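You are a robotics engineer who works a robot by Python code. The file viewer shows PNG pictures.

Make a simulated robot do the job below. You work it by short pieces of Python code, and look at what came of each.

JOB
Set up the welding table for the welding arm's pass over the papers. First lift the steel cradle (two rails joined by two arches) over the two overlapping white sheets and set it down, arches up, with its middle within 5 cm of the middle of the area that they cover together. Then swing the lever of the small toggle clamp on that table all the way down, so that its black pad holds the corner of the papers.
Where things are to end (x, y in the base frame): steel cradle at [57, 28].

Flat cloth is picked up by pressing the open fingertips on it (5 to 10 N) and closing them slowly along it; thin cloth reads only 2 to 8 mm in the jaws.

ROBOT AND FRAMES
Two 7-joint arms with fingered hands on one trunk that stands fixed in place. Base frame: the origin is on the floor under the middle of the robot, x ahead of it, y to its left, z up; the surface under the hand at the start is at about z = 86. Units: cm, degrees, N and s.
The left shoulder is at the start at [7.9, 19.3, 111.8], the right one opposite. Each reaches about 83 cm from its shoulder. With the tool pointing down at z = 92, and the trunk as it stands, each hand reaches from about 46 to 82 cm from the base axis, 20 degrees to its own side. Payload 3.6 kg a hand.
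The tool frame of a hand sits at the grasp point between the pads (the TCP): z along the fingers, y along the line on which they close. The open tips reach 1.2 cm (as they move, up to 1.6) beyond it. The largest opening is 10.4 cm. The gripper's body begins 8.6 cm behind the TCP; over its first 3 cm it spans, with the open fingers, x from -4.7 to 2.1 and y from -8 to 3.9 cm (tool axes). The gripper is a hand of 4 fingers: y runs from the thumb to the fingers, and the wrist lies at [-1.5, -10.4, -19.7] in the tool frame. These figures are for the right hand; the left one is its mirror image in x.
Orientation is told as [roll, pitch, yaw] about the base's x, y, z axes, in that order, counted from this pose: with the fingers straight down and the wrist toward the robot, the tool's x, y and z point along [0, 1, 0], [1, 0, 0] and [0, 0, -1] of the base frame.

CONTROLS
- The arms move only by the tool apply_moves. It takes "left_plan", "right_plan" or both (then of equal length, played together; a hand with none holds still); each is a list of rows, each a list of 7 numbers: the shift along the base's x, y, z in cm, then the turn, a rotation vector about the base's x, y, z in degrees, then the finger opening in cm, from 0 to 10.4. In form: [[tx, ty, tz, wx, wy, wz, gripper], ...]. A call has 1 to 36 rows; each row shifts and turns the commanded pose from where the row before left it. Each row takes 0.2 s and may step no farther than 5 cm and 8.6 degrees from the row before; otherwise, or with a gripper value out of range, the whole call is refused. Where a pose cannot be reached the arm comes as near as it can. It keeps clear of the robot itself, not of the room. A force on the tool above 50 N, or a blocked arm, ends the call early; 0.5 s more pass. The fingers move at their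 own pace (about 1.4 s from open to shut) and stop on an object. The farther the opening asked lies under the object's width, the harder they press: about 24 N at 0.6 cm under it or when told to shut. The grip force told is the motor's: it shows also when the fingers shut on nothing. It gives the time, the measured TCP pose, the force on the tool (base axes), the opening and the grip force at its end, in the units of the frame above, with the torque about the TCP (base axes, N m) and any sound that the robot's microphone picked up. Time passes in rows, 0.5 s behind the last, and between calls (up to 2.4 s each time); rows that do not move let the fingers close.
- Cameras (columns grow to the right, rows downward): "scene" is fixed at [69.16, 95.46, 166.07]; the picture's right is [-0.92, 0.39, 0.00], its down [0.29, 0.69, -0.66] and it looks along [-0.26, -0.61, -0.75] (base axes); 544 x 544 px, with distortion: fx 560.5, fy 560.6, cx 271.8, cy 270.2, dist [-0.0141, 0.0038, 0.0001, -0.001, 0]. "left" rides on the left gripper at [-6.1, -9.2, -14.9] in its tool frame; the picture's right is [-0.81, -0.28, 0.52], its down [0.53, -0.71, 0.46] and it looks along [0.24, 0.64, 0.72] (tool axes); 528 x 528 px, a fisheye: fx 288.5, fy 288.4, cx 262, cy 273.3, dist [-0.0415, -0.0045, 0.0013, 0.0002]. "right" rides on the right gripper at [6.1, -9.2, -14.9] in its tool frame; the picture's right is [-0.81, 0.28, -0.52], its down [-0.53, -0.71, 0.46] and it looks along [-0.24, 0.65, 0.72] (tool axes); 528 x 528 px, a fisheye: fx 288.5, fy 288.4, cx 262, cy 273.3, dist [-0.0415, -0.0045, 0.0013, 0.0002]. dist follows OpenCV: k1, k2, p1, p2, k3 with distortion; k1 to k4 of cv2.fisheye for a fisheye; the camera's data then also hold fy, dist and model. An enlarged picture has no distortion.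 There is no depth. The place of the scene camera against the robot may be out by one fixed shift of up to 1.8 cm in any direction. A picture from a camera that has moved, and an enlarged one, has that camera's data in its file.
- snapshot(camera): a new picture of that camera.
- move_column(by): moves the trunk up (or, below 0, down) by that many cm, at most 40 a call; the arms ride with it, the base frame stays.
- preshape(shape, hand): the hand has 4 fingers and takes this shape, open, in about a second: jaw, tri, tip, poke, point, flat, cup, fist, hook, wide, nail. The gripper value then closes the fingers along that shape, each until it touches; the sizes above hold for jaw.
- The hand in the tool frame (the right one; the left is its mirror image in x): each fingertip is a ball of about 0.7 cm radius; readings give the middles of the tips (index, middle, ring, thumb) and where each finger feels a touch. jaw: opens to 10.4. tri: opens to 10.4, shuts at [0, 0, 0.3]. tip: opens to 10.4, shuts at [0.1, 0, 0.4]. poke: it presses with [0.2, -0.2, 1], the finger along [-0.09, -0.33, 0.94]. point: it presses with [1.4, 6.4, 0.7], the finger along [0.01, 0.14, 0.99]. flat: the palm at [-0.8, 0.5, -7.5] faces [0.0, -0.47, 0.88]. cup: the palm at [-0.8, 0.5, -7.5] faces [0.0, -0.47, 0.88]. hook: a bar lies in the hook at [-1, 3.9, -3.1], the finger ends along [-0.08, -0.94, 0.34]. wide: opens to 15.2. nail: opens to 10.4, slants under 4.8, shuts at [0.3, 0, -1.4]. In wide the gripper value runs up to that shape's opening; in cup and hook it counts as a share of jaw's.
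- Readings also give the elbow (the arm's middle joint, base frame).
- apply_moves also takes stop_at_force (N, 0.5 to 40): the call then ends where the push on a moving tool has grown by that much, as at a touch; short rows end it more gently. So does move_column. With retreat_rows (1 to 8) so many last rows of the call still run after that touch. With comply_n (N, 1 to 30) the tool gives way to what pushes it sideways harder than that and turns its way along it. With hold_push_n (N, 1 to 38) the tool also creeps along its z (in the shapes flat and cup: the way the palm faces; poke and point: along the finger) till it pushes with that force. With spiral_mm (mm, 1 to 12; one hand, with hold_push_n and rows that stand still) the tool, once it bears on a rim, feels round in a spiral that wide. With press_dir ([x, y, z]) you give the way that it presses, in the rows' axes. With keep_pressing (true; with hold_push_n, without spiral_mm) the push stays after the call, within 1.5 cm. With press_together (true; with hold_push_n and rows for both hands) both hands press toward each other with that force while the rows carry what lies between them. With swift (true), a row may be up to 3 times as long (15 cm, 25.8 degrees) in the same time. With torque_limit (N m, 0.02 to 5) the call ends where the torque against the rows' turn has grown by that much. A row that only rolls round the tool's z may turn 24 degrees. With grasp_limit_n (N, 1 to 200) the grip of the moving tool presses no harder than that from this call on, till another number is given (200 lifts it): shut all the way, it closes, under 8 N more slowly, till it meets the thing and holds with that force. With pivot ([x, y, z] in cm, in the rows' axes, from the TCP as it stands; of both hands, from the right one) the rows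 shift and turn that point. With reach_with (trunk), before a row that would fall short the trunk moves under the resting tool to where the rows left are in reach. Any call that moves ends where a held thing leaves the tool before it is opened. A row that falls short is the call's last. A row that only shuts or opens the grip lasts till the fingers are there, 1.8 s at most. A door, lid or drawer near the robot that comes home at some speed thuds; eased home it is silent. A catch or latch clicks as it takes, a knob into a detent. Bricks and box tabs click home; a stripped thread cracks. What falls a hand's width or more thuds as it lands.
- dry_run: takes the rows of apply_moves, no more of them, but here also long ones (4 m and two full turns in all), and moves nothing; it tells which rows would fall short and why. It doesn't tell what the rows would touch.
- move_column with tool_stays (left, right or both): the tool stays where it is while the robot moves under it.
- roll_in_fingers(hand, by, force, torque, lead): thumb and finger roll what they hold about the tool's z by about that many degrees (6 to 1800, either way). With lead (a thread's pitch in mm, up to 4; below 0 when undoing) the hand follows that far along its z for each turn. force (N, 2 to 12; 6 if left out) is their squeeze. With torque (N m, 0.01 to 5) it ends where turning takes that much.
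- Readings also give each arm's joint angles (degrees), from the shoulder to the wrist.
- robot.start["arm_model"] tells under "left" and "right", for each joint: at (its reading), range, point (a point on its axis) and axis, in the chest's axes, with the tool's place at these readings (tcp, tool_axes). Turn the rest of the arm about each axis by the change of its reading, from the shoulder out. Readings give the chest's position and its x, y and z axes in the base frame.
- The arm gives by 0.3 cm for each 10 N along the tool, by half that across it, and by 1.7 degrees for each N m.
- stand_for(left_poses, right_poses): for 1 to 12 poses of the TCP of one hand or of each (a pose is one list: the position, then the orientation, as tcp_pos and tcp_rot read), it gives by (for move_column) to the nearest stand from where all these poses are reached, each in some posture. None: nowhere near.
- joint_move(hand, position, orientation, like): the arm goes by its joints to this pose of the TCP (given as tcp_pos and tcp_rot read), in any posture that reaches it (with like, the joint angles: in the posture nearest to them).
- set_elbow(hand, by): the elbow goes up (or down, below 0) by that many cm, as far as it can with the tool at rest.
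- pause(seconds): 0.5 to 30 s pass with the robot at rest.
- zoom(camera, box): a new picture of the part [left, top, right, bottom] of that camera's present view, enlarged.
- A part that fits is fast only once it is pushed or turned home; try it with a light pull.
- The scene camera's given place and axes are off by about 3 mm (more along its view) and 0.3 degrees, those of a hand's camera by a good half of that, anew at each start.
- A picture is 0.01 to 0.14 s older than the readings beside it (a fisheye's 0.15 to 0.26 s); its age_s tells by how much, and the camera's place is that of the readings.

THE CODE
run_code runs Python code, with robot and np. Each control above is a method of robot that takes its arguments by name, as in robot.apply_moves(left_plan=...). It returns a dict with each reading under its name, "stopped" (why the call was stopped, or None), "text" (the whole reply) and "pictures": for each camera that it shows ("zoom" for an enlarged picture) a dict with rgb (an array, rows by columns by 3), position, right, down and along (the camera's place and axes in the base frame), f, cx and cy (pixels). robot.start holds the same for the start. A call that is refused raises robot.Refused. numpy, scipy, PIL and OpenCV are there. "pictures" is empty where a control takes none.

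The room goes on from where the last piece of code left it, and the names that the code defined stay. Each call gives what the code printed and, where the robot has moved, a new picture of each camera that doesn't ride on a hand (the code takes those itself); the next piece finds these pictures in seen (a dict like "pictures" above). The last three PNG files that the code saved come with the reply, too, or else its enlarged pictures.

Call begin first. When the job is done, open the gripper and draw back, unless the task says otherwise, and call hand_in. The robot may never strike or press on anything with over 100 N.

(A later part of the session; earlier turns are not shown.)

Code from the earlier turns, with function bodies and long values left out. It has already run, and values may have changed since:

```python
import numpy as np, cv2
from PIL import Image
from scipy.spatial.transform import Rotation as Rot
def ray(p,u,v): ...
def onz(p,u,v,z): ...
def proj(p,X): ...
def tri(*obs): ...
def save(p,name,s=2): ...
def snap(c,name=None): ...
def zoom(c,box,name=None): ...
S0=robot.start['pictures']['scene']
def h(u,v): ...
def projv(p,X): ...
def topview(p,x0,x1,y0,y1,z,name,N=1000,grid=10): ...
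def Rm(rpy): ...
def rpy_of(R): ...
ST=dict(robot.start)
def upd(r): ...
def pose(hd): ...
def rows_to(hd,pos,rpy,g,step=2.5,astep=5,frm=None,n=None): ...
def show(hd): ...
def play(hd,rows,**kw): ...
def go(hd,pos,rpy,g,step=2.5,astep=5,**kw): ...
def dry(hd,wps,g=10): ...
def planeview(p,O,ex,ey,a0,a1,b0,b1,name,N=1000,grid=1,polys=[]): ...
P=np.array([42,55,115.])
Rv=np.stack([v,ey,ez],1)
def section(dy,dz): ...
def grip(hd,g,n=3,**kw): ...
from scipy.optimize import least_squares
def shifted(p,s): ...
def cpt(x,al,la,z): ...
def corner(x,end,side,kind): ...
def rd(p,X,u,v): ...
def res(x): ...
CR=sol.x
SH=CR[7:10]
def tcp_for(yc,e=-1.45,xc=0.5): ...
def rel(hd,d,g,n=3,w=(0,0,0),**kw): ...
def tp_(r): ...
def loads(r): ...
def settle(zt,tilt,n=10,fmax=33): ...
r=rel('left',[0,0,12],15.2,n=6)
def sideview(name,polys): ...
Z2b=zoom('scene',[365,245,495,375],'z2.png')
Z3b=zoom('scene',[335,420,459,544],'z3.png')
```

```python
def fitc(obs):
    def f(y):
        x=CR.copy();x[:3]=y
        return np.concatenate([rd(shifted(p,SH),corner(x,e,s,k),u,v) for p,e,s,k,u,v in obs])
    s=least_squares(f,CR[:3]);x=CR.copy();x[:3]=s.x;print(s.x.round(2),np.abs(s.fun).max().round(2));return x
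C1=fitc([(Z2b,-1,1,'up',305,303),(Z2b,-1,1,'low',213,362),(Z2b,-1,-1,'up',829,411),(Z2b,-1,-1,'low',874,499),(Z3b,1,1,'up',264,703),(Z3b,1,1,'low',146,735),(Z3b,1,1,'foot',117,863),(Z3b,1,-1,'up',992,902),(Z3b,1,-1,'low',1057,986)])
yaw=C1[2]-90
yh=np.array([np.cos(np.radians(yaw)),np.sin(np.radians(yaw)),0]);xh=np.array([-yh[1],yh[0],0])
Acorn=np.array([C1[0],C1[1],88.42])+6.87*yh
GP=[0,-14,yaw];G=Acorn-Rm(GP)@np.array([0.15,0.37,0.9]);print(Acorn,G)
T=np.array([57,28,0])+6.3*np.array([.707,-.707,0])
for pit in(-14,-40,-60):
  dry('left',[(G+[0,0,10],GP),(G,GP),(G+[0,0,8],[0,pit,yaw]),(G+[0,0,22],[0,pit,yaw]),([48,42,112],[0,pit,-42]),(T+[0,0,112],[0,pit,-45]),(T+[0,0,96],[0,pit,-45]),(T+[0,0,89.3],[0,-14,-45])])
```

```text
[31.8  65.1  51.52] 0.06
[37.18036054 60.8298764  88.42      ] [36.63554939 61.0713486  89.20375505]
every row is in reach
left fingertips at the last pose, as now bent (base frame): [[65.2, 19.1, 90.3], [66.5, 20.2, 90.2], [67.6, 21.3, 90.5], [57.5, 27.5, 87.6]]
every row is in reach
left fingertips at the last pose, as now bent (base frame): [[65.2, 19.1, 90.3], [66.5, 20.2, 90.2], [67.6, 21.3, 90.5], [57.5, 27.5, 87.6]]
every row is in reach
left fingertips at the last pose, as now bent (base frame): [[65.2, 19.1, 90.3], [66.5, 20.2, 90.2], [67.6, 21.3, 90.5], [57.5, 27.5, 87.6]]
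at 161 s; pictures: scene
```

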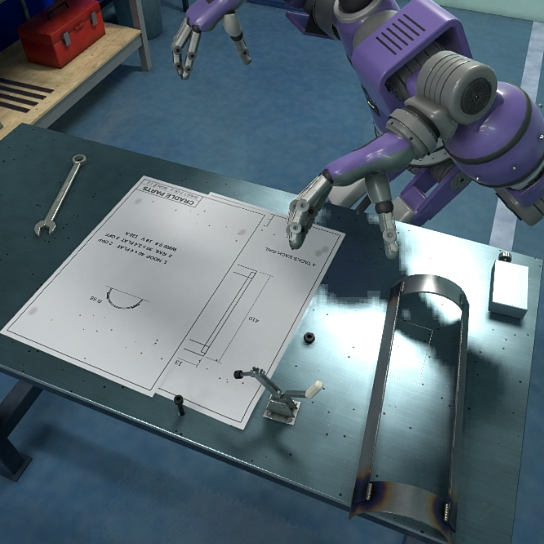

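```python
zt=Rm(GP)[:,2]
go('left',G-14*zt,GP,4.5)
go('left',G-4*zt,GP,4.5,step=1.5,stop_at_force=5)
r=go('left',G,GP,4.5,step=0.5,stop_at_force=3);tp_(r)
r=go('left',G,GP,4.5,step=0.5,stop_at_force=3);tp_(r)
c=proj(shifted(S0,SH),G+[-2,2,1]);box=[int(c[0]-80),int(c[1]-80),int(c[0]+80),int(c[1]+80)]
Z=zoom('scene',box,'g1.png')
```

```text
t 163.7 stop: None | pos [33.98, 63.2, 102.61] rot [-0.1, -14.1, -38.5] F [-0.1, 0.7, 0.0] M [0.01, -0.01, -0.02] w 4.44 gf 0.0 q [-0.4, 82.3, 65.7, 49.8, 114.6, -102.6, -73.8] elb [7.99, 50.37, 110.4]
t 168.0 stop: None | pos [35.97, 61.6, 93.17] rot [0.1, -14.0, -38.3] F [0.0, -0.2, 0.7] M [-0.02, -0.01, 0.01] w 4.44 gf 0.1 q [0.5, 75.6, 50.3, 56.8, 119.6, -89.4, -78.9] elb [6.65, 50.06, 106.56]
t 170.2 stop: None | pos [36.67, 60.9, 89.09] rot [0.1, -14.0, -38.3] F [-0.3, -0.3, 0.4] M [0.0, -0.01, 0.0] w 4.44 gf 0.0 q [0.5, 75.0, 41.9, 56.7, 124.1, -83.6, -83.2] elb [6.68, 50.02, 105.85]
   [[-0.65, 2.91, 0.41], [1.18, 2.99, 0.37], [2.69, 2.96, 0.11], [-0.06, -3.03, 0.3]] None
t 170.8 stop: None | pos [36.59, 61.22, 89.38] rot [0.0, -14.0, -38.7] F [0.9, -0.2, -0.7] M [0.0, 0.0, -0.03] w 4.44 gf 0.1 q [1.1, 75.7, 40.9, 55.4, 124.9, -84.3, -84.1] elb [6.71, 50.06, 106.19]
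   [[-0.65, 2.91, 0.41], [1.18, 2.99, 0.37], [2.69, 2.96, 0.11], [-0.06, -3.03, 0.3]] None
at 171 s; pictures: scene, g1.png
```

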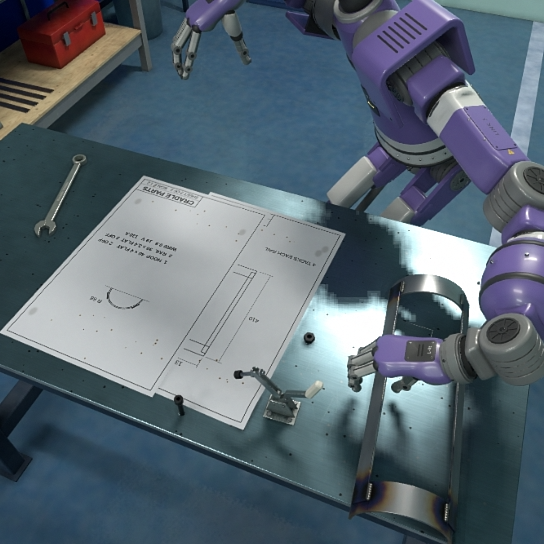

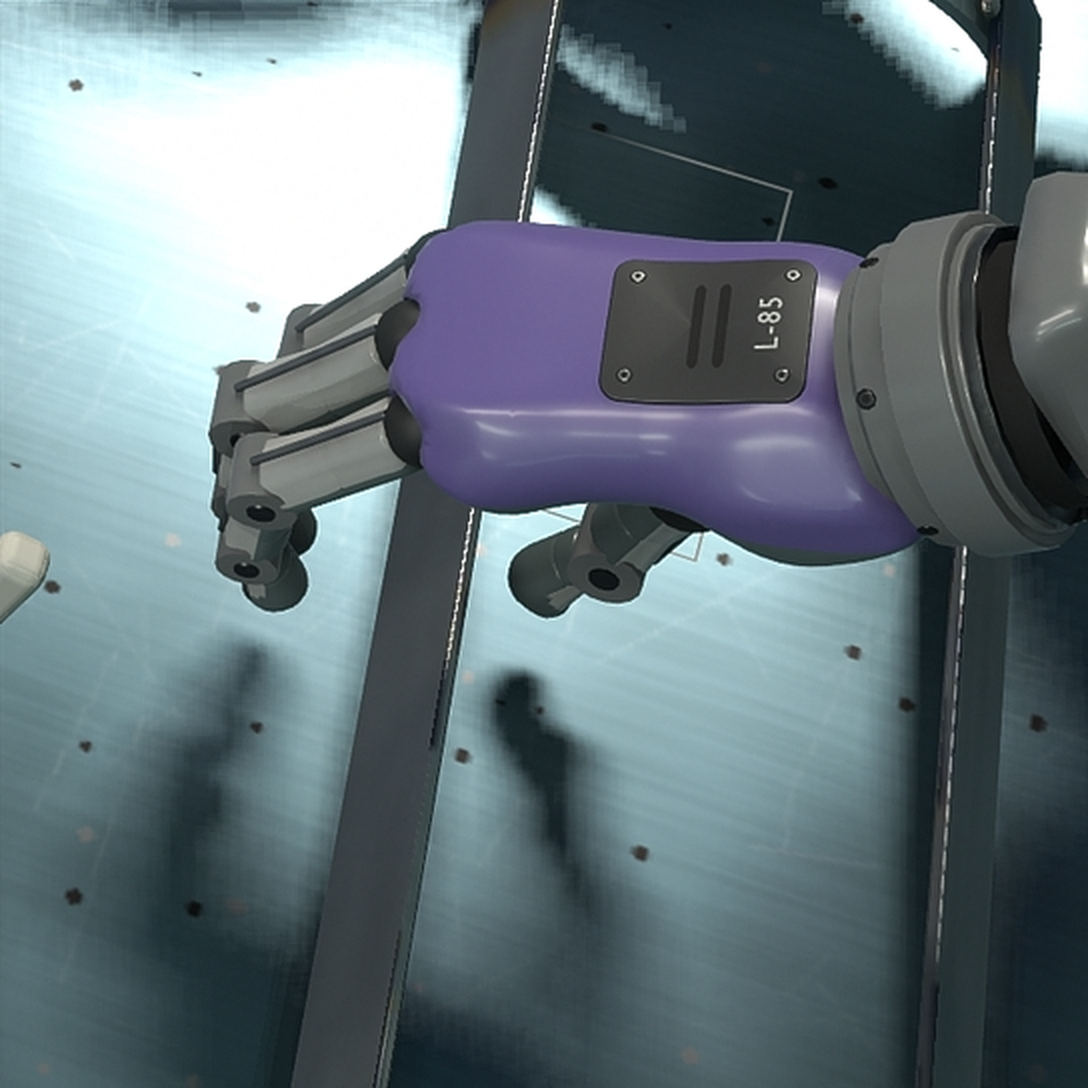

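```python
r=rel('left',[0.03,-0.06,-0.1],2.0,n=4)
r=rel('left',[0,0,0],0.0,n=8)
p,rp=pose('left');print('corner in tool',Rm(rp).T@(Acorn-p))
Z=zoom('scene',box,'g1.png')
```

```text
t 172.6 stop: None | pos [36.59, 61.13, 89.15] rot [0.0, -14.0, -38.7] F [0.2, -0.2, 0.5] M [-0.03, -0.03, -0.02] w 1.96 gf 0.0 q [1.2, 75.7, 40.6, 55.4, 124.9, -84.2, -84.3] elb [6.71, 50.06, 106.19]
  tips [[-0.68, 1.67, 0.42], [1.05, 1.69, 0.45], [2.74, 1.87, -0.04], [-0.01, -1.79, 0.28]] touch None
t 175.5 stop: None | pos [36.65, 61.21, 89.34] rot [0.4, -14.3, -39.0] F [1.9, 0.4, 1.4] M [-0.07, -0.18, -0.04] w 0.02 gf 24.4 q [1.4, 75.7, 40.5, 55.2, 125.2, -84.2, -84.6] elb [6.71, 50.06, 106.19]
  tips [[-0.62, 0.54, 0.42], [1.24, 0.67, 0.36], [2.66, 0.52, 0.07], [-0.09, -0.68, 0.35]] touch [[-0.77, 0.16, 0.57], [1.19, 0.08, 0.5], [2.62, 0.01, 0.1], [-0.08, -0.28, 0.15]]
corner in tool [0.03100726 0.40396525 1.05262856]
at 176 s; pictures: scene, g1.png
```

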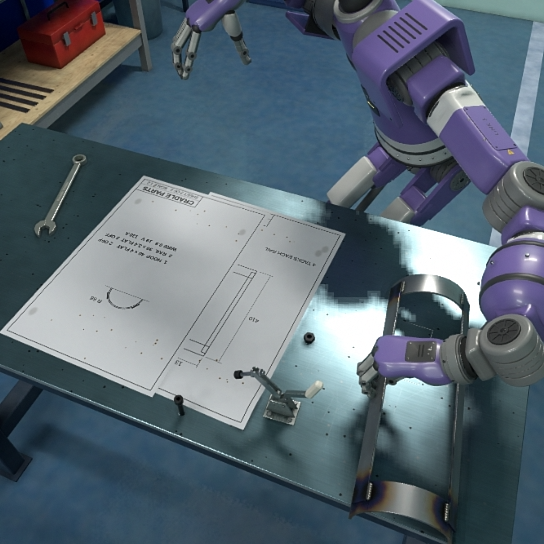

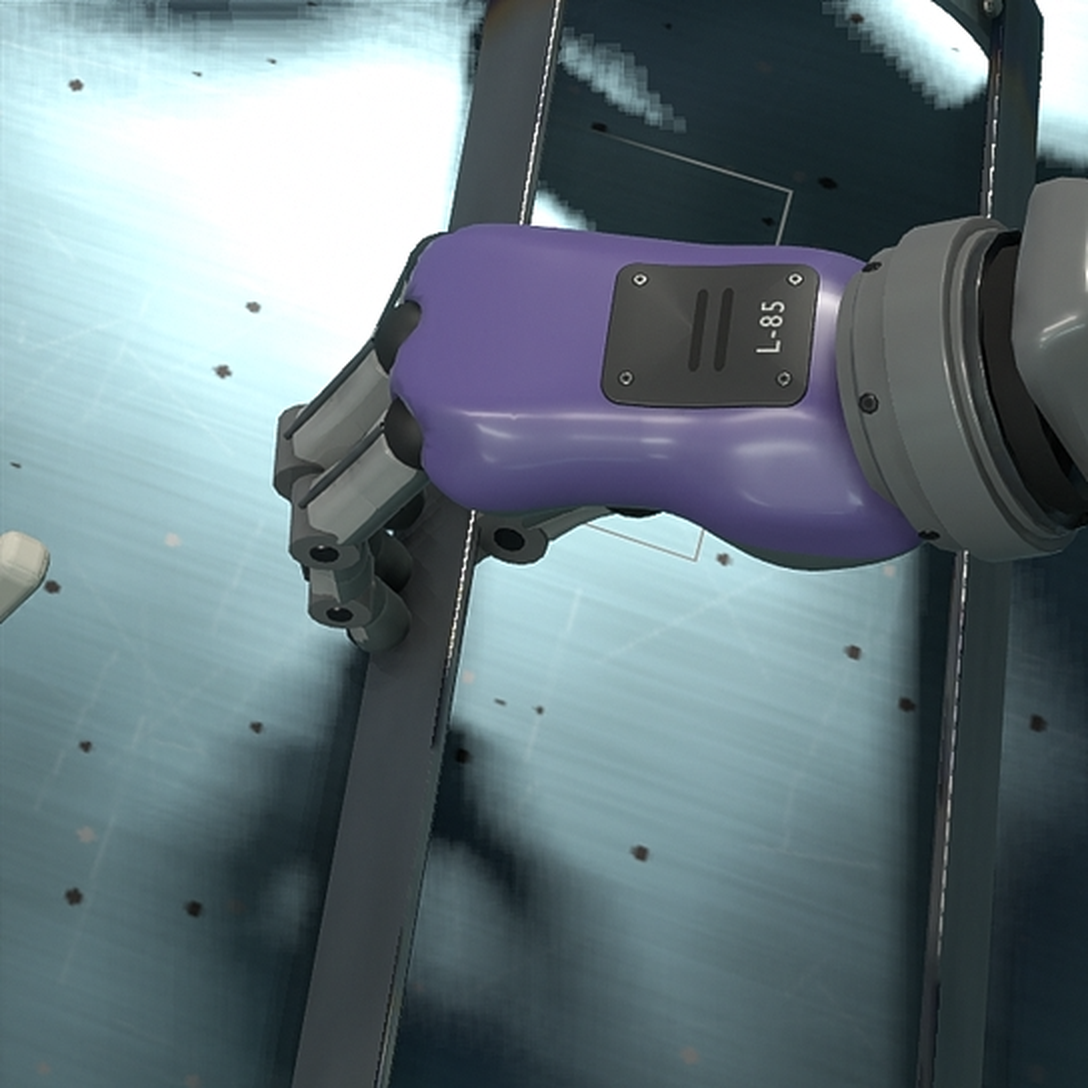

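```python
def ld(r): print('    Fz',r['left_contact_force'][2],'Fy %.1f Mx %.2f My %.2f'%(np.array(r['left_contact_force'])@yh,np.array(r['left_moment'])@xh,np.array(r['left_moment'])@yh))
for i in range(6):
    r=play('left',[list(np.array([0,0,0.25])-0.05*yh)+[0,0,0,0.0]]*2+[[0,0,0,0,0,0,0.0]]*3);tp_(r);ld(r)
Z=zoom('scene',box,'g1.png')
```

```text
t 176.6 stop: None | pos [36.64, 61.36, 89.32] rot [0.1, -14.1, -39.1] F [-0.3, 0.3, -7.4] M [-0.09, -0.2, -0.07] w 0.02 gf 24.1 q [1.2, 75.7, 41.0, 55.3, 124.8, -84.6, -84.2] elb [6.71, 50.06, 106.19]
   [[-0.62, 0.54, 0.42], [1.24, 0.67, 0.36], [2.66, 0.52, 0.07], [-0.13, -0.76, 0.29]] [[-0.69, 0.24, 0.49], [1.14, 0.25, 0.57], [2.69, 0.02, 0.13], [-0.05, -0.32, 0.05]]
    Fz -7.4 Fy -0.4 Mx -0.21 My 0.05
t 177.7 stop: None | pos [36.47, 61.44, 89.8] rot [0.1, -14.3, -39.0] F [-0.9, 0.7, -8.1] M [-0.16, -0.27, 0.01] w 0.02 gf 24.0 q [1.0, 75.7, 42.3, 55.5, 124.4, -85.2, -83.7] elb [6.7, 50.06, 106.39]
   [[-0.69, 0.52, 0.41], [1.24, 0.67, 0.36], [2.66, 0.52, 0.07], [-0.13, -0.76, 0.29]] [[-0.71, 0.23, 0.51], [1.21, 0.13, 0.54], [2.75, 0.01, 0.24], [-0.11, -0.3, -0.15]]
    Fz -8.1 Fy -1.1 Mx -0.31 My 0.04
t 178.8 stop: None | pos [36.5, 61.38, 90.45] rot [0.2, -14.6, -38.9] F [0.2, 0.1, -10.1] M [-0.22, -0.37, -0.01] w 0.02 gf 23.8 q [0.9, 75.7, 43.5, 55.4, 123.9, -86.0, -83.2] elb [6.7, 50.06, 106.39]
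   [[-0.69, 0.52, 0.41], [1.24, 0.67, 0.36], [2.66, 0.52, 0.07], [-0.13, -0.76, 0.29]] [[-0.66, 0.12, 0.46], [1.19, 0.16, 0.66], [2.72, 0.08, 0.18], [-0.12, -0.5, -0.37]]
    Fz -10.1 Fy 0.1 Mx -0.43 My 0.06
t 180.6 stop: None | pos [36.26, 61.46, 91.22] rot [-0.2, -14.3, -38.8] F [0.0, 0.2, -11.1] M [-0.29, -0.52, 0.01] w 0.02 gf 23.6 q [0.4, 75.8, 45.8, 55.8, 122.7, -87.3, -81.8] elb [6.9, 49.9, 106.6]
   [[-0.69, 0.52, 0.41], [1.24, 0.67, 0.36], [2.66, 0.52, 0.07], [-0.13, -0.92, 0.34]] [[-0.66, 0.18, 0.52], [1.19, 0.24, 0.56], [2.73, 0.02, 0.21], [-0.16, -0.93, -1.03]]
    Fz -11.1 Fy -0.1 Mx -0.59 My 0.10
t 181.7 stop: None | pos [36.31, 61.45, 91.72] rot [-0.2, -14.4, -38.8] F [0.5, -0.1, -11.2] M [-0.39, -0.57, 0.02] w 0.02 gf 23.7 q [0.7, 76.2, 46.0, 55.2, 122.8, -87.9, -81.6] elb [7.03, 49.85, 106.74]
   [[-0.74, 0.5, 0.42], [1.24, 0.67, 0.36], [2.66, 0.52, 0.07], [-0.03, -0.95, 0.28]] [[-0.69, 0.14, 0.55], [1.27, 0.26, 0.59], [2.72, 0.03, 0.22], [-0.19, -0.98, -1.21]]
    Fz -11.2 Fy 0.5 Mx -0.69 My 0.05
t 183.0 stop: None | pos [36.16, 61.61, 92.32] rot [-0.2, -13.8, -38.6] F [-0.3, 0.9, -11.0] M [-0.41, -0.55, -0.01] w 0.03 gf 24.2 q [0.3, 76.4, 47.6, 55.8, 121.6, -88.4, -80.5] elb [6.79, 50.05, 106.68]
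   [[-0.7, 0.49, 0.33], [1.24, 0.67, 0.36], [2.66, 0.52, 0.07], [0.07, -0.85, 0.28]] [[-0.65, 0.21, 0.49], [1.35, 0.3, 0.83], [2.73, -0.05, 0.23], [0.08, -1.14, -1.4]]
    Fz -11.0 Fy -0.8 Mx -0.69 My 0.02
at 183 s; pictures: scene, g1.png
```

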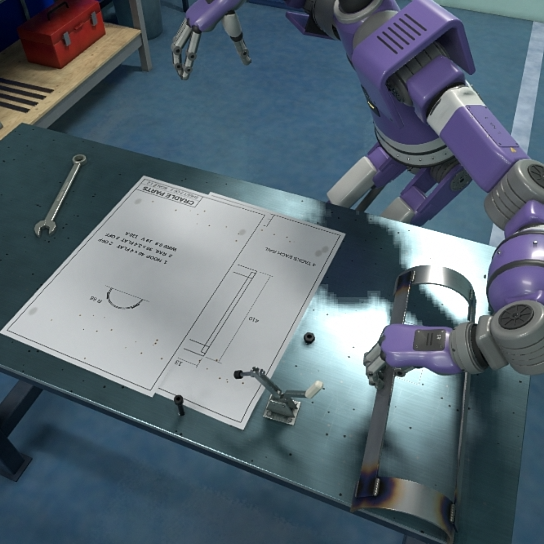

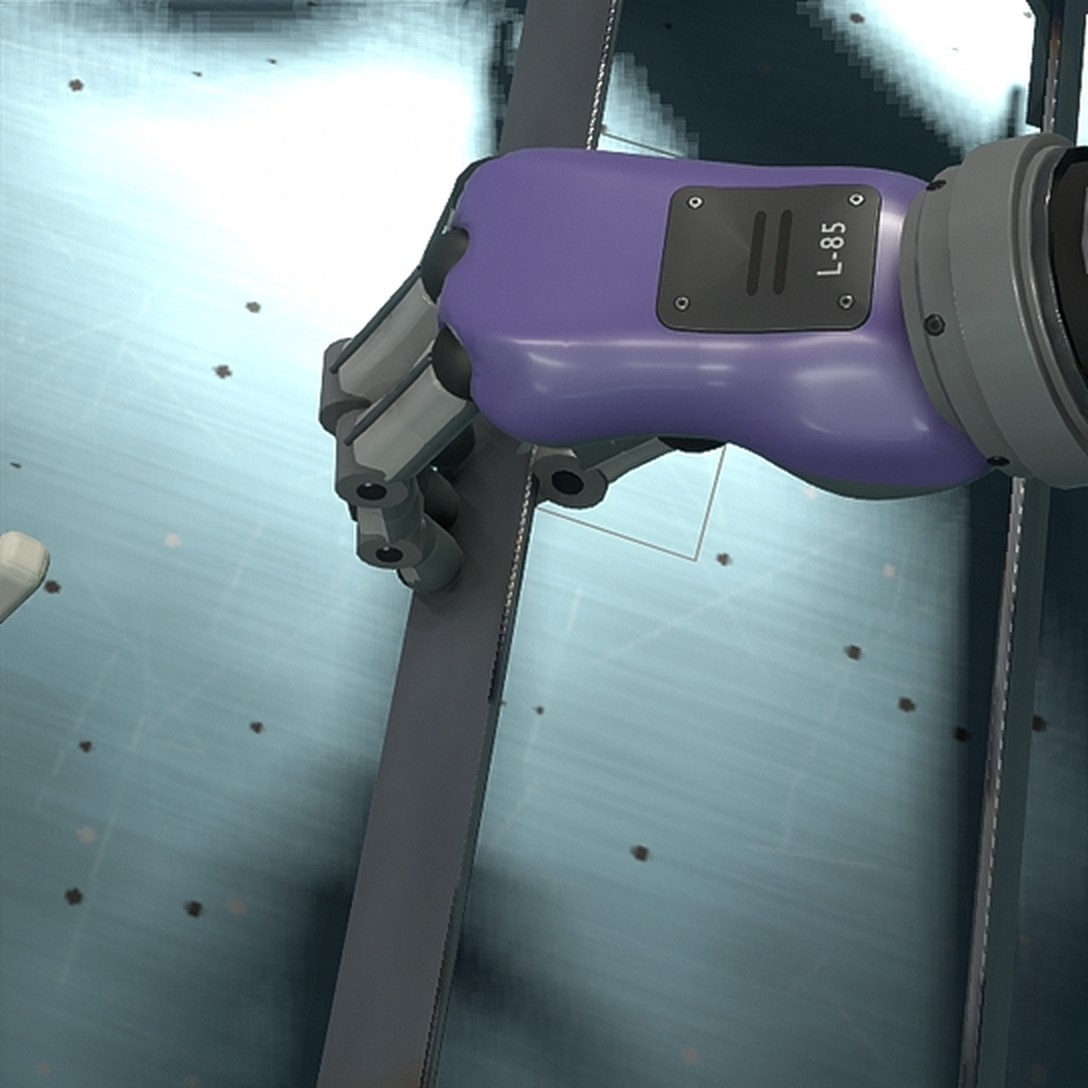

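```python
r=play('left',[[0,0,0.25,0,0,0,0.0]]*4+[[0,0,0,0,0,0,0.0]]*3);tp_(r);ld(r)
Za=zoom('scene',[335,420,459+20,544+20] if False else [350,414,480,544])
r=upd(robot.pause(seconds=5));show('left');tp_(r);ld(r)
Zb=zoom('scene',[350,414,480,544],'z3.png')
Image.fromarray(np.hstack([Za['rgb'],Zb['rgb']])).save('cmp.png')
```

```text
t 184.7 stop: None | pos [36.34, 61.5, 93.35] rot [-0.1, -13.8, -38.7] F [-0.2, -0.1, -11.5] M [-0.4, -0.62, 0.04] w 0.08 gf 24.1 q [0.3, 76.6, 49.4, 56.2, 120.6, -89.5, -79.2] elb [6.97, 49.96, 107.0]
   [[-0.34, 0.62, 0.39], [1.24, 0.67, 0.36], [2.7, 0.46, -0.09], [0.0, -0.8, 0.33]] [[-0.4, 0.27, 0.58], [1.33, 0.11, 0.72], [2.78, -0.06, 0.17], [-0.03, -1.09, -1.42]]
    Fz -11.5 Fy -0.1 Mx -0.73 My 0.07
t 189.7 stop: None | pos [36.35, 61.5, 93.36] rot [-0.1, -13.8, -38.7] F [-0.4, -0.2, -10.8] M [-0.41, -0.62, 0.05] w 0.1 gf 24.1 q [0.3, 76.6, 49.4, 56.2, 120.7, -89.5, -79.2] elb [6.97, 49.98, 107.35]
   [[-0.59, 0.59, 0.47], [1.16, 0.59, 0.4], [2.67, 0.39, -0.02], [-0.02, -0.9, 0.25]] [[-0.55, 0.18, 0.5], [1.15, 0.18, 0.71], [2.85, -0.11, 0.13], [-0.12, -1.11, -1.44]]
    Fz -10.8 Fy -0.2 Mx -0.74 My 0.06
at 190 s; pictures: scene, z3.png, cmp.png
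```

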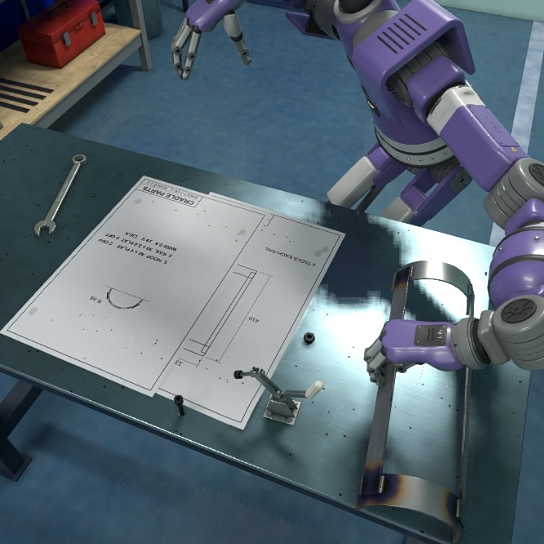

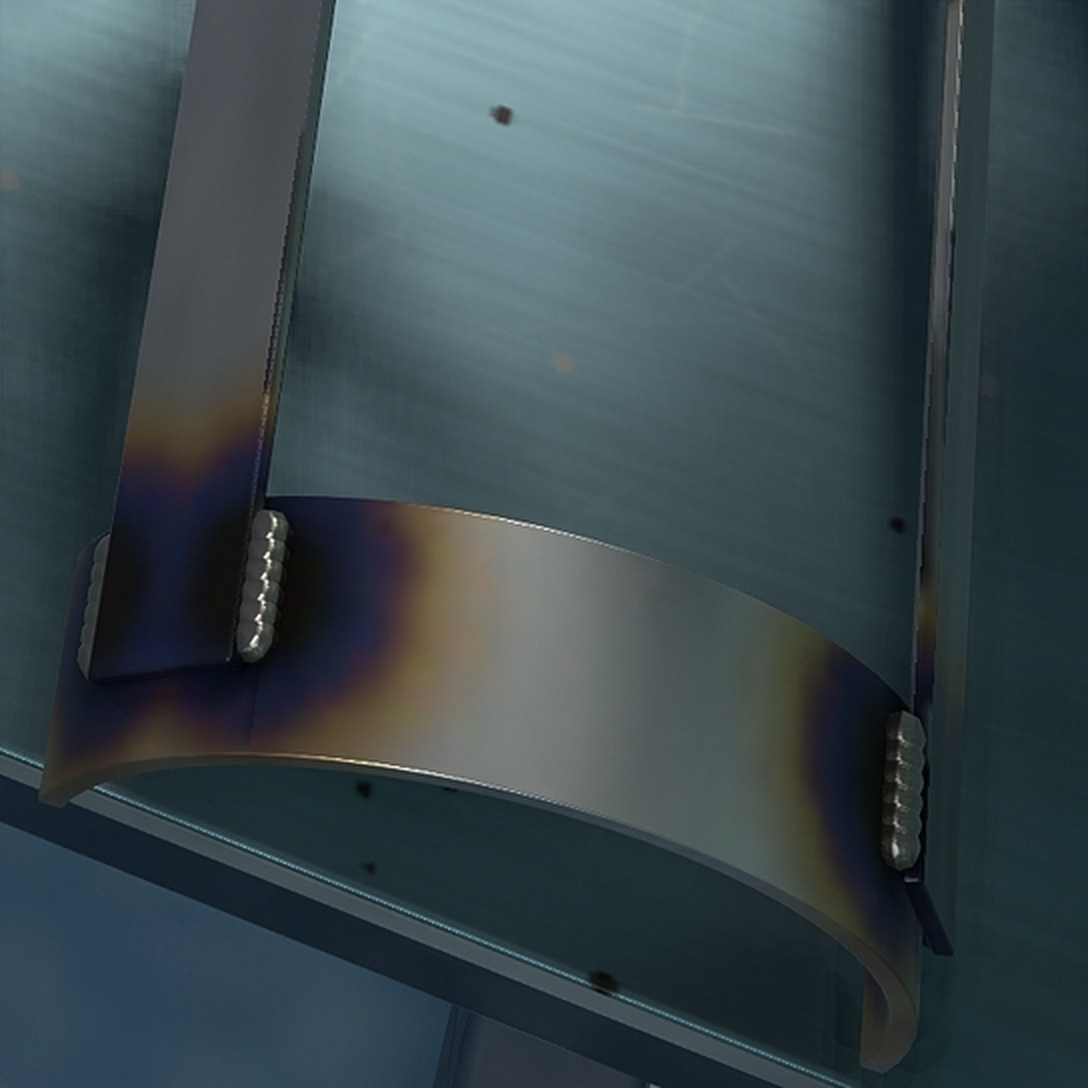

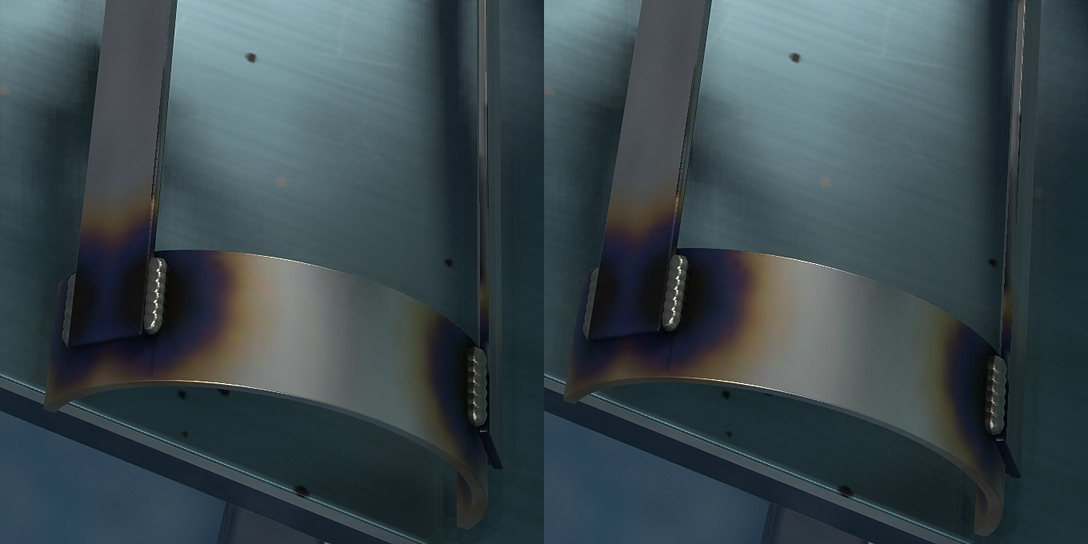

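```python
rows=[]
for i in range(12):
    rows.append(list(np.array([0,0,0.5])-0.2*yh)+list(-22/12*xh)+[0.0])
r=play('left',rows+[[0,0,0,0,0,0,0.0]]*3);tp_(r);ld(r)
Za=zoom('scene',[350,404,490,544])
r=upd(robot.pause(seconds=5));show('left');tp_(r);ld(r)
Zb=zoom('scene',[350,404,490,544],'z3.png')
Image.fromarray(np.hstack([Za['rgb'],Zb['rgb']])).save('cmp.png')
Zc=zoom('scene',[370,220,500,350],'z2.png')
```

```text
t 192.9 stop: None | pos [34.27, 63.05, 99.33] rot [0.0, -35.7, -38.9] F [-1.6, -0.3, -11.9] M [-0.37, -0.52, 0.03] w 0.09 gf 23.5 q [10.4, 77.4, 51.7, 38.8, 133.2, -102.1, -85.0] elb [7.96, 50.13, 106.25]
   [[-0.59, 0.59, 0.47], [1.16, 0.59, 0.4], [2.74, 0.47, -0.04], [-0.01, -0.86, 0.32]] [[-0.61, 0.09, 0.49], [1.33, 0.29, 0.82], [2.82, -0.03, 0.23], [-0.08, -1.13, -1.4]]
    Fz -11.9 Fy -1.1 Mx -0.64 My 0.03
t 197.9 stop: None | pos [34.27, 63.05, 99.34] rot [0.0, -35.7, -38.9] F [0.3, -0.9, -11.3] M [-0.4, -0.54, 0.01] w 0.12 gf 24.3 q [10.4, 77.4, 51.6, 38.8, 133.3, -102.1, -85.0] elb [7.96, 50.13, 106.25]
   [[-0.58, 0.36, 0.28], [1.09, 0.62, 0.45], [2.73, 0.38, -0.07], [-0.01, -0.86, 0.32]] [[-0.62, 0.14, 0.47], [1.19, 0.23, 0.79], [2.64, -0.15, 0.26], [0.02, -1.19, -1.43]]
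    Fz -11.3 Fy 0.8 Mx -0.67 My 0.02
at 198 s; pictures: scene, z3.png, cmp.png, z2.png
```

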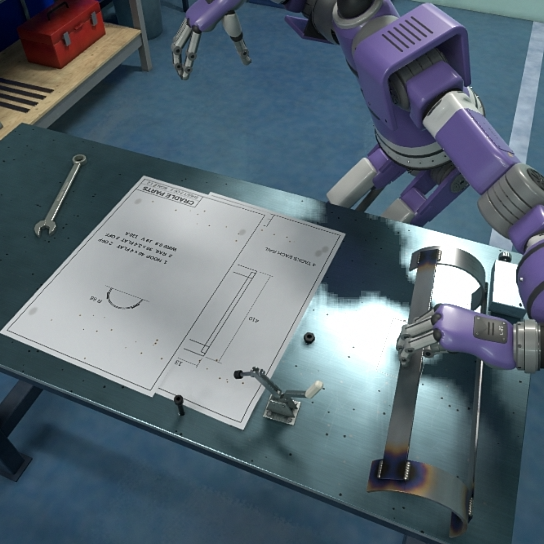

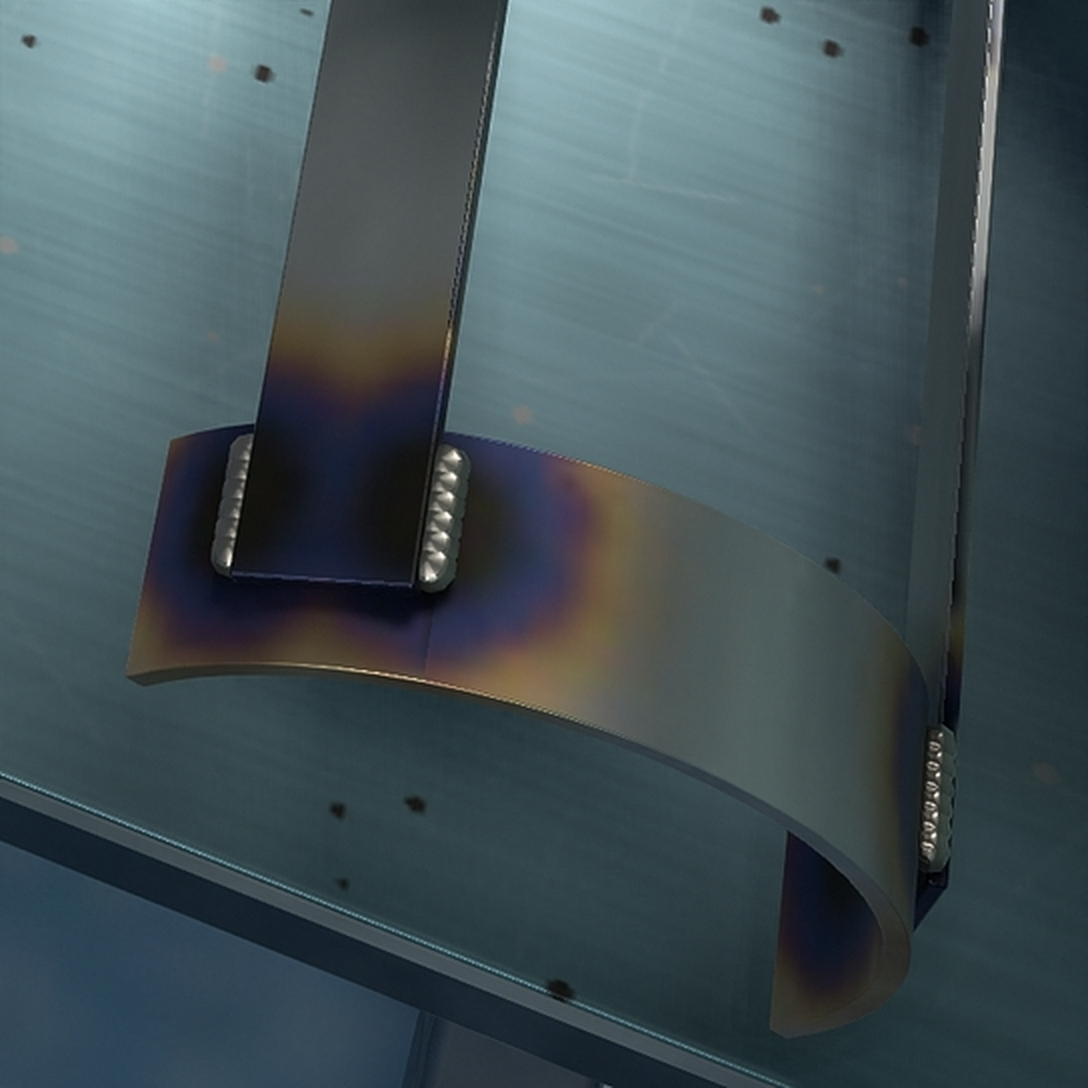

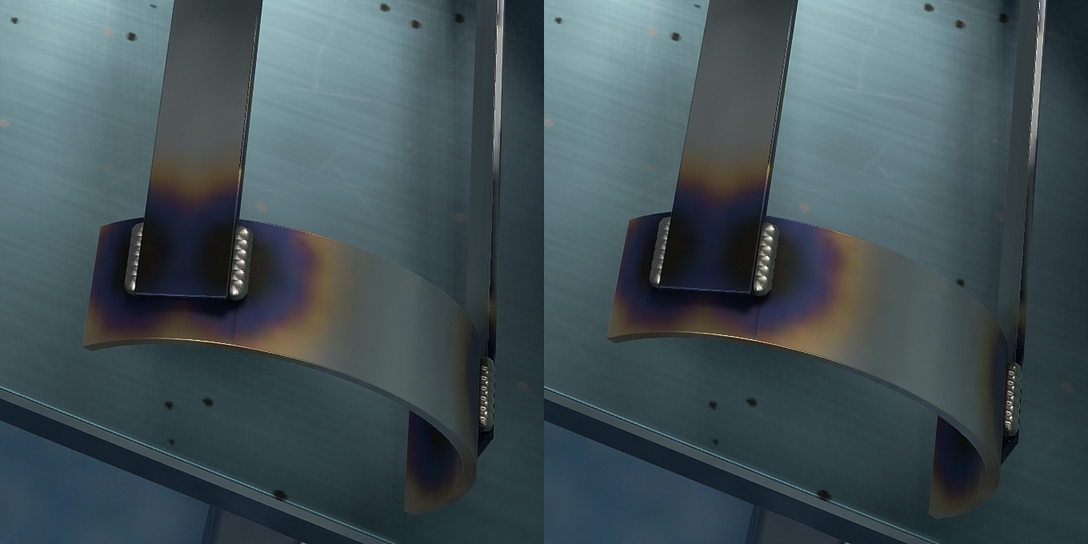

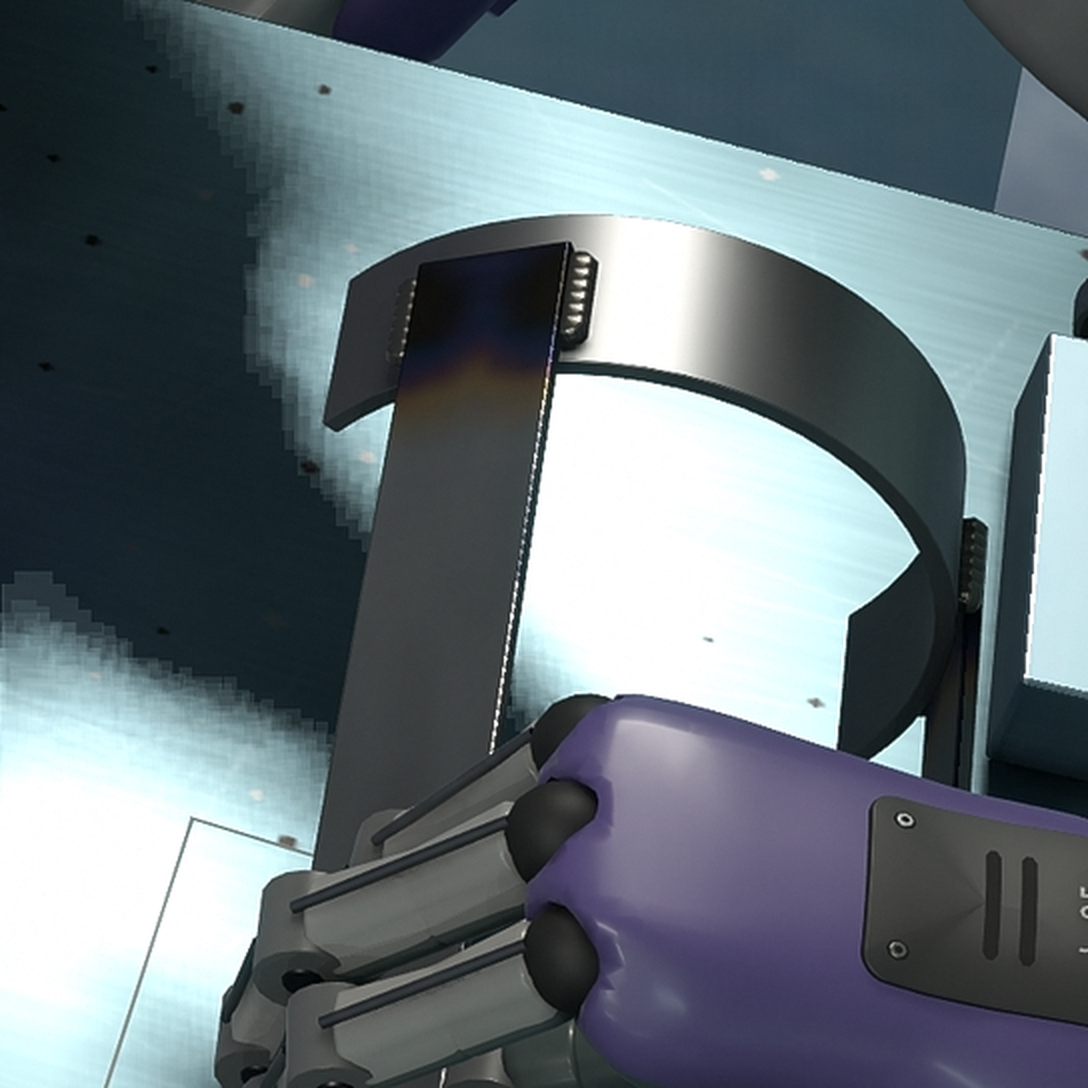

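```python
def body(end,side,kind):
    th=np.radians(CR[5])
    if kind=='foot': return np.array([end*CR[6],-side*6.8,0])
    if kind=='footin': return np.array([end*(CR[6]-4),-side*6.8,0])
    if kind=='footi': return np.array([end*CR[6],-side*6.4,0])
    t=-1.5 if kind=='up' else 1.5
    return np.array([end*CR[4],-side*(7.14*np.cos(th)+t*np.sin(th)),7.14*np.sin(th)-t*np.cos(th)])
def fit6(obs,x0):
    def f(x):
        R=Rot.from_euler('xyz',x[3:],degrees=True).as_matrix()
        return np.concatenate([rd(shifted(p,SH),x[:3]+R@body(e,s,k),u,v) for p,e,s,k,u,v in obs])
    s=least_squares(f,x0);print(s.x.round(2),np.abs(s.fun).max().round(2));return s.x
X=fit6([(Zb,1,1,'low',232,574),(Zb,1,1,'up',413,586),(Zb,1,1,'foot',127,675),(Zb,1,1,'footin',171,441),(Zb,1,-1,'footi',770,1027),(Zb,1,-1,'up',947,882),
 (Zc,-1,1,'low',420,265),(Zc,-1,1,'up',568,242),(Zc,-1,1,'foot',351,279),(Zc,-1,1,'footin',325,424),(Zc,-1,-1,'footi',849,616)],[30,66,92,-35,0,51])
Rc=Rot.from_euler('xyz',X[3:],degrees=True).as_matrix()
p,rp=pose('left');R=Rm(rp)
for e in(1,-1):
    for s in(1,-1): print(e,s,(X[:3]+Rc@body(e,s,'foot')).round(1))
print('A corner mid in tool',R.T@(X[:3]+Rc@body(0,1,'low')-p),R.T@(X[:3]+Rc@body(0,1,'up')-p),'axis',R.T@Rc[:,0])
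```

```text
[ 31.2   65.4   93.37 -29.34   0.3   50.15] 0.1
1 1 [48.9 77.3 96.6]
1 -1 [39.8 84.9 89.9]
-1 1 [22.6 45.9 96.8]
-1 -1 [13.5 53.5 90.1]
A corner mid in tool [-0.15155029  0.46583831  0.8835717 ] [-0.10044109 -0.82207608 -1.82542523] axis [0.99984872 0.01048251 0.01388   ]
at 198 s; pictures: none, as the robot has not moved
```

```python
def smooth(hd,pos,rpy,g,n,frm=None):
    p0,r0=frm if frm is not None else pose(hd)
    d=np.array(pos,float)-p0
    w=Rot.from_matrix(Rm(rpy)@Rm(r0).T).as_rotvec(degrees=True)
    t=np.linspace(0,1,n+1);s=np.diff(3*t**2-2*t**3)
    return [list(map(float,list(d*k)+list(w*k)+[g])) for k in s]
p,rp=pose('left')
H=110.3
TGT=np.array([57.2,27.8,0]);yawT=-45.5
yhT=np.array([np.cos(np.radians(yawT)),np.sin(np.radians(yawT)),0]);xhT=np.array([-yhT[1],yhT[0],0])
up=smooth('left',[p[0]+0.5,p[1]-1.5,H],[0,-35.7,-39.5],0.0,14)
rr=smooth('right',[40,-20,116],[0,0,0],10.4,14)
P2=TGT+3.8*yhT+[0,0,H]
over=smooth('left',P2,[0,-35.7,yawT],0.0,30,frm=(np.array([p[0]+0.5,p[1]-1.5,H]),np.array([0,-35.7,-39.5])))
t1=robot.dry_run(left_plan=up,right_plan=rr)['text'];print(t1)
dry('left',[([p[0]+0.5,p[1]-1.5,H],[0,-35.7,-39.5]),((p+P2)/2*[1,1,0]+[0,0,H],[0,-35.7,-42.5]),(P2,[0,-35.7,yawT]),(TGT+6*yhT+[0,0,93],[0,-16,yawT]),(TGT+6.4*yhT+[0,0,89.2],[0,-14,yawT])])
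if 'every row' in t1:
    r=upd(robot.apply_moves(left_plan=up,right_plan=rr));show('left');tp_(r);ld(r);show('right')
```

```text
every row is in reach
left fingertips at the last pose, as now bent (base frame): [[34.7, 60.8, 110.2], [35.9, 61.9, 110.2], [36.7, 63.4, 110.5], [34.3, 61.9, 109.4]]
right fingertips at the last pose, as now bent (base frame): [[45.8, -19.4, 115.7], [45.9, -21.1, 115.6], [45.9, -22.8, 116.0], [34.1, -20.0, 115.8]]
every row is in reach
left fingertips at the last pose, as now bent (base frame): [[61.5, 22.4, 88.9], [62.8, 23.4, 88.9], [63.8, 24.8, 89.2], [61.1, 23.8, 88.6]]
t 201.7 stop: None | pos [34.7, 61.46, 110.24] rot [0.3, -35.6, -39.5] F [0.1, -0.1, -12.1] M [-0.42, -0.51, -0.03] w 0.12 gf 24.0 q [11.9, 83.2, 65.1, 43.4, 127.5, -105.4, -69.6] elb [8.83, 50.87, 110.33]
   [[-0.58, 0.36, 0.28], [1.09, 0.62, 0.45], [2.79, 0.49, -0.17], [-0.01, -0.86, 0.32]] [[-0.51, 0.16, 0.59], [1.15, 0.2, 0.79], [2.66, -0.13, 0.2], [-0.1, -1.16, -1.36]]
    Fz -12.1 Fy 0.1 Mx -0.66 My -0.01
t 201.7 stop: None | pos [40.07, -19.88, 115.97] rot [-0.1, 0.1, 0.0] F [-0.1, 0.1, -0.2] M [0.01, 0.01, 0.03] w 10.34 gf 0.1 q [149.4, 61.3, -66.3, 126.3, -84.3, 105.2, -115.2] elb [22.72, -45.44, 120.88]
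at 202 s; pictures: scene
```

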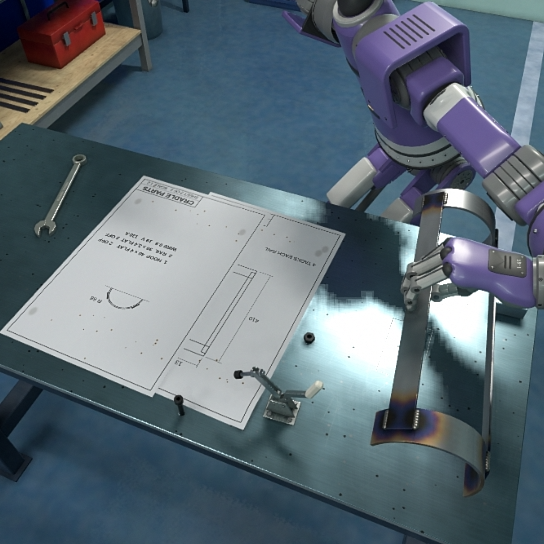

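```python
r=play('left',smooth('left',P2,[0,-35.7,yawT],0.0,34));tp_(r);ld(r)
```

```text
t 208.9 stop: None | pos [59.88, 25.13, 110.18] rot [0.1, -36.2, -45.1] F [0.0, 1.2, -11.1] M [-0.41, -0.51, 0.01] w 0.08 gf 23.5 q [-24.2, 108.7, 61.3, 94.7, 150.0, -31.2, -52.3] elb [18.71, 47.75, 117.53]
   [[-0.58, 0.36, 0.28], [1.06, 0.4, 0.26], [2.69, 0.36, 0.01], [-0.01, -0.86, 0.32]] [[-0.55, 0.15, 0.49], [1.37, 0.17, 0.92], [2.7, -0.11, 0.16], [-0.11, -1.08, -1.33]]
    Fz -11.1 Fy -0.7 Mx -0.65 My -0.00
at 209 s; pictures: scene
```

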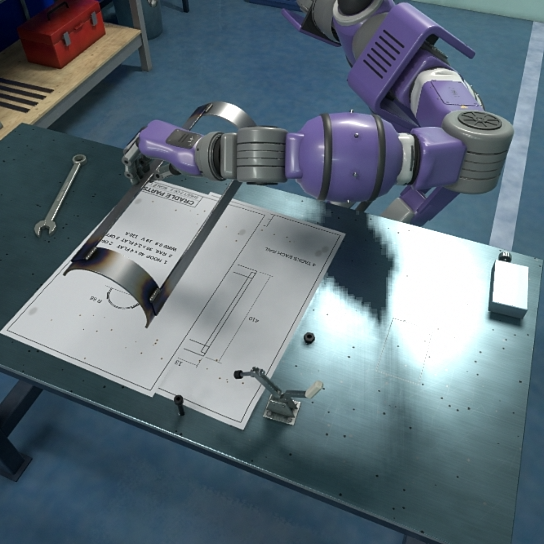

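```python
yh,xh=yhT,xhT
Pa=TGT+4.2*yhT+[0,0,99.5];Pb=TGT+5.8*yhT+[0,0,94.2]
rows=smooth('left',Pa,[0,-34,yawT],0.0,12)+smooth('left',Pb,[0,-16,yawT],0.0,14,frm=(Pa,np.array([0,-34,yawT])))
r=play('left',rows);tp_(r);ld(r)
Zd=zoom('scene',[80,260,210,390],'z3.png')
Ze=zoom('scene',[170,130,300,260],'z2.png')
```

```text
t 214.4 stop: None | pos [61.3, 23.65, 94.27] rot [-0.1, -15.6, -45.6] F [0.0, -0.7, -11.5] M [-0.42, -0.57, 0.03] w 0.05 gf 23.9 q [-36.5, 119.9, 56.9, 89.9, 134.8, -29.7, -42.8] elb [24.72, 44.92, 116.85]
   [[-0.56, 0.64, 0.46], [1.16, 0.62, 0.41], [2.73, 0.19, 0.02], [-0.04, -0.91, 0.27]] [[-0.55, 0.23, 0.57], [0.83, 0.34, 1.0], [2.58, -0.33, 0.23], [-0.05, -1.09, -1.36]]
    Fz -11.5 Fy 0.5 Mx -0.70 My 0.11
at 214 s; pictures: scene, z3.png, z2.png
```

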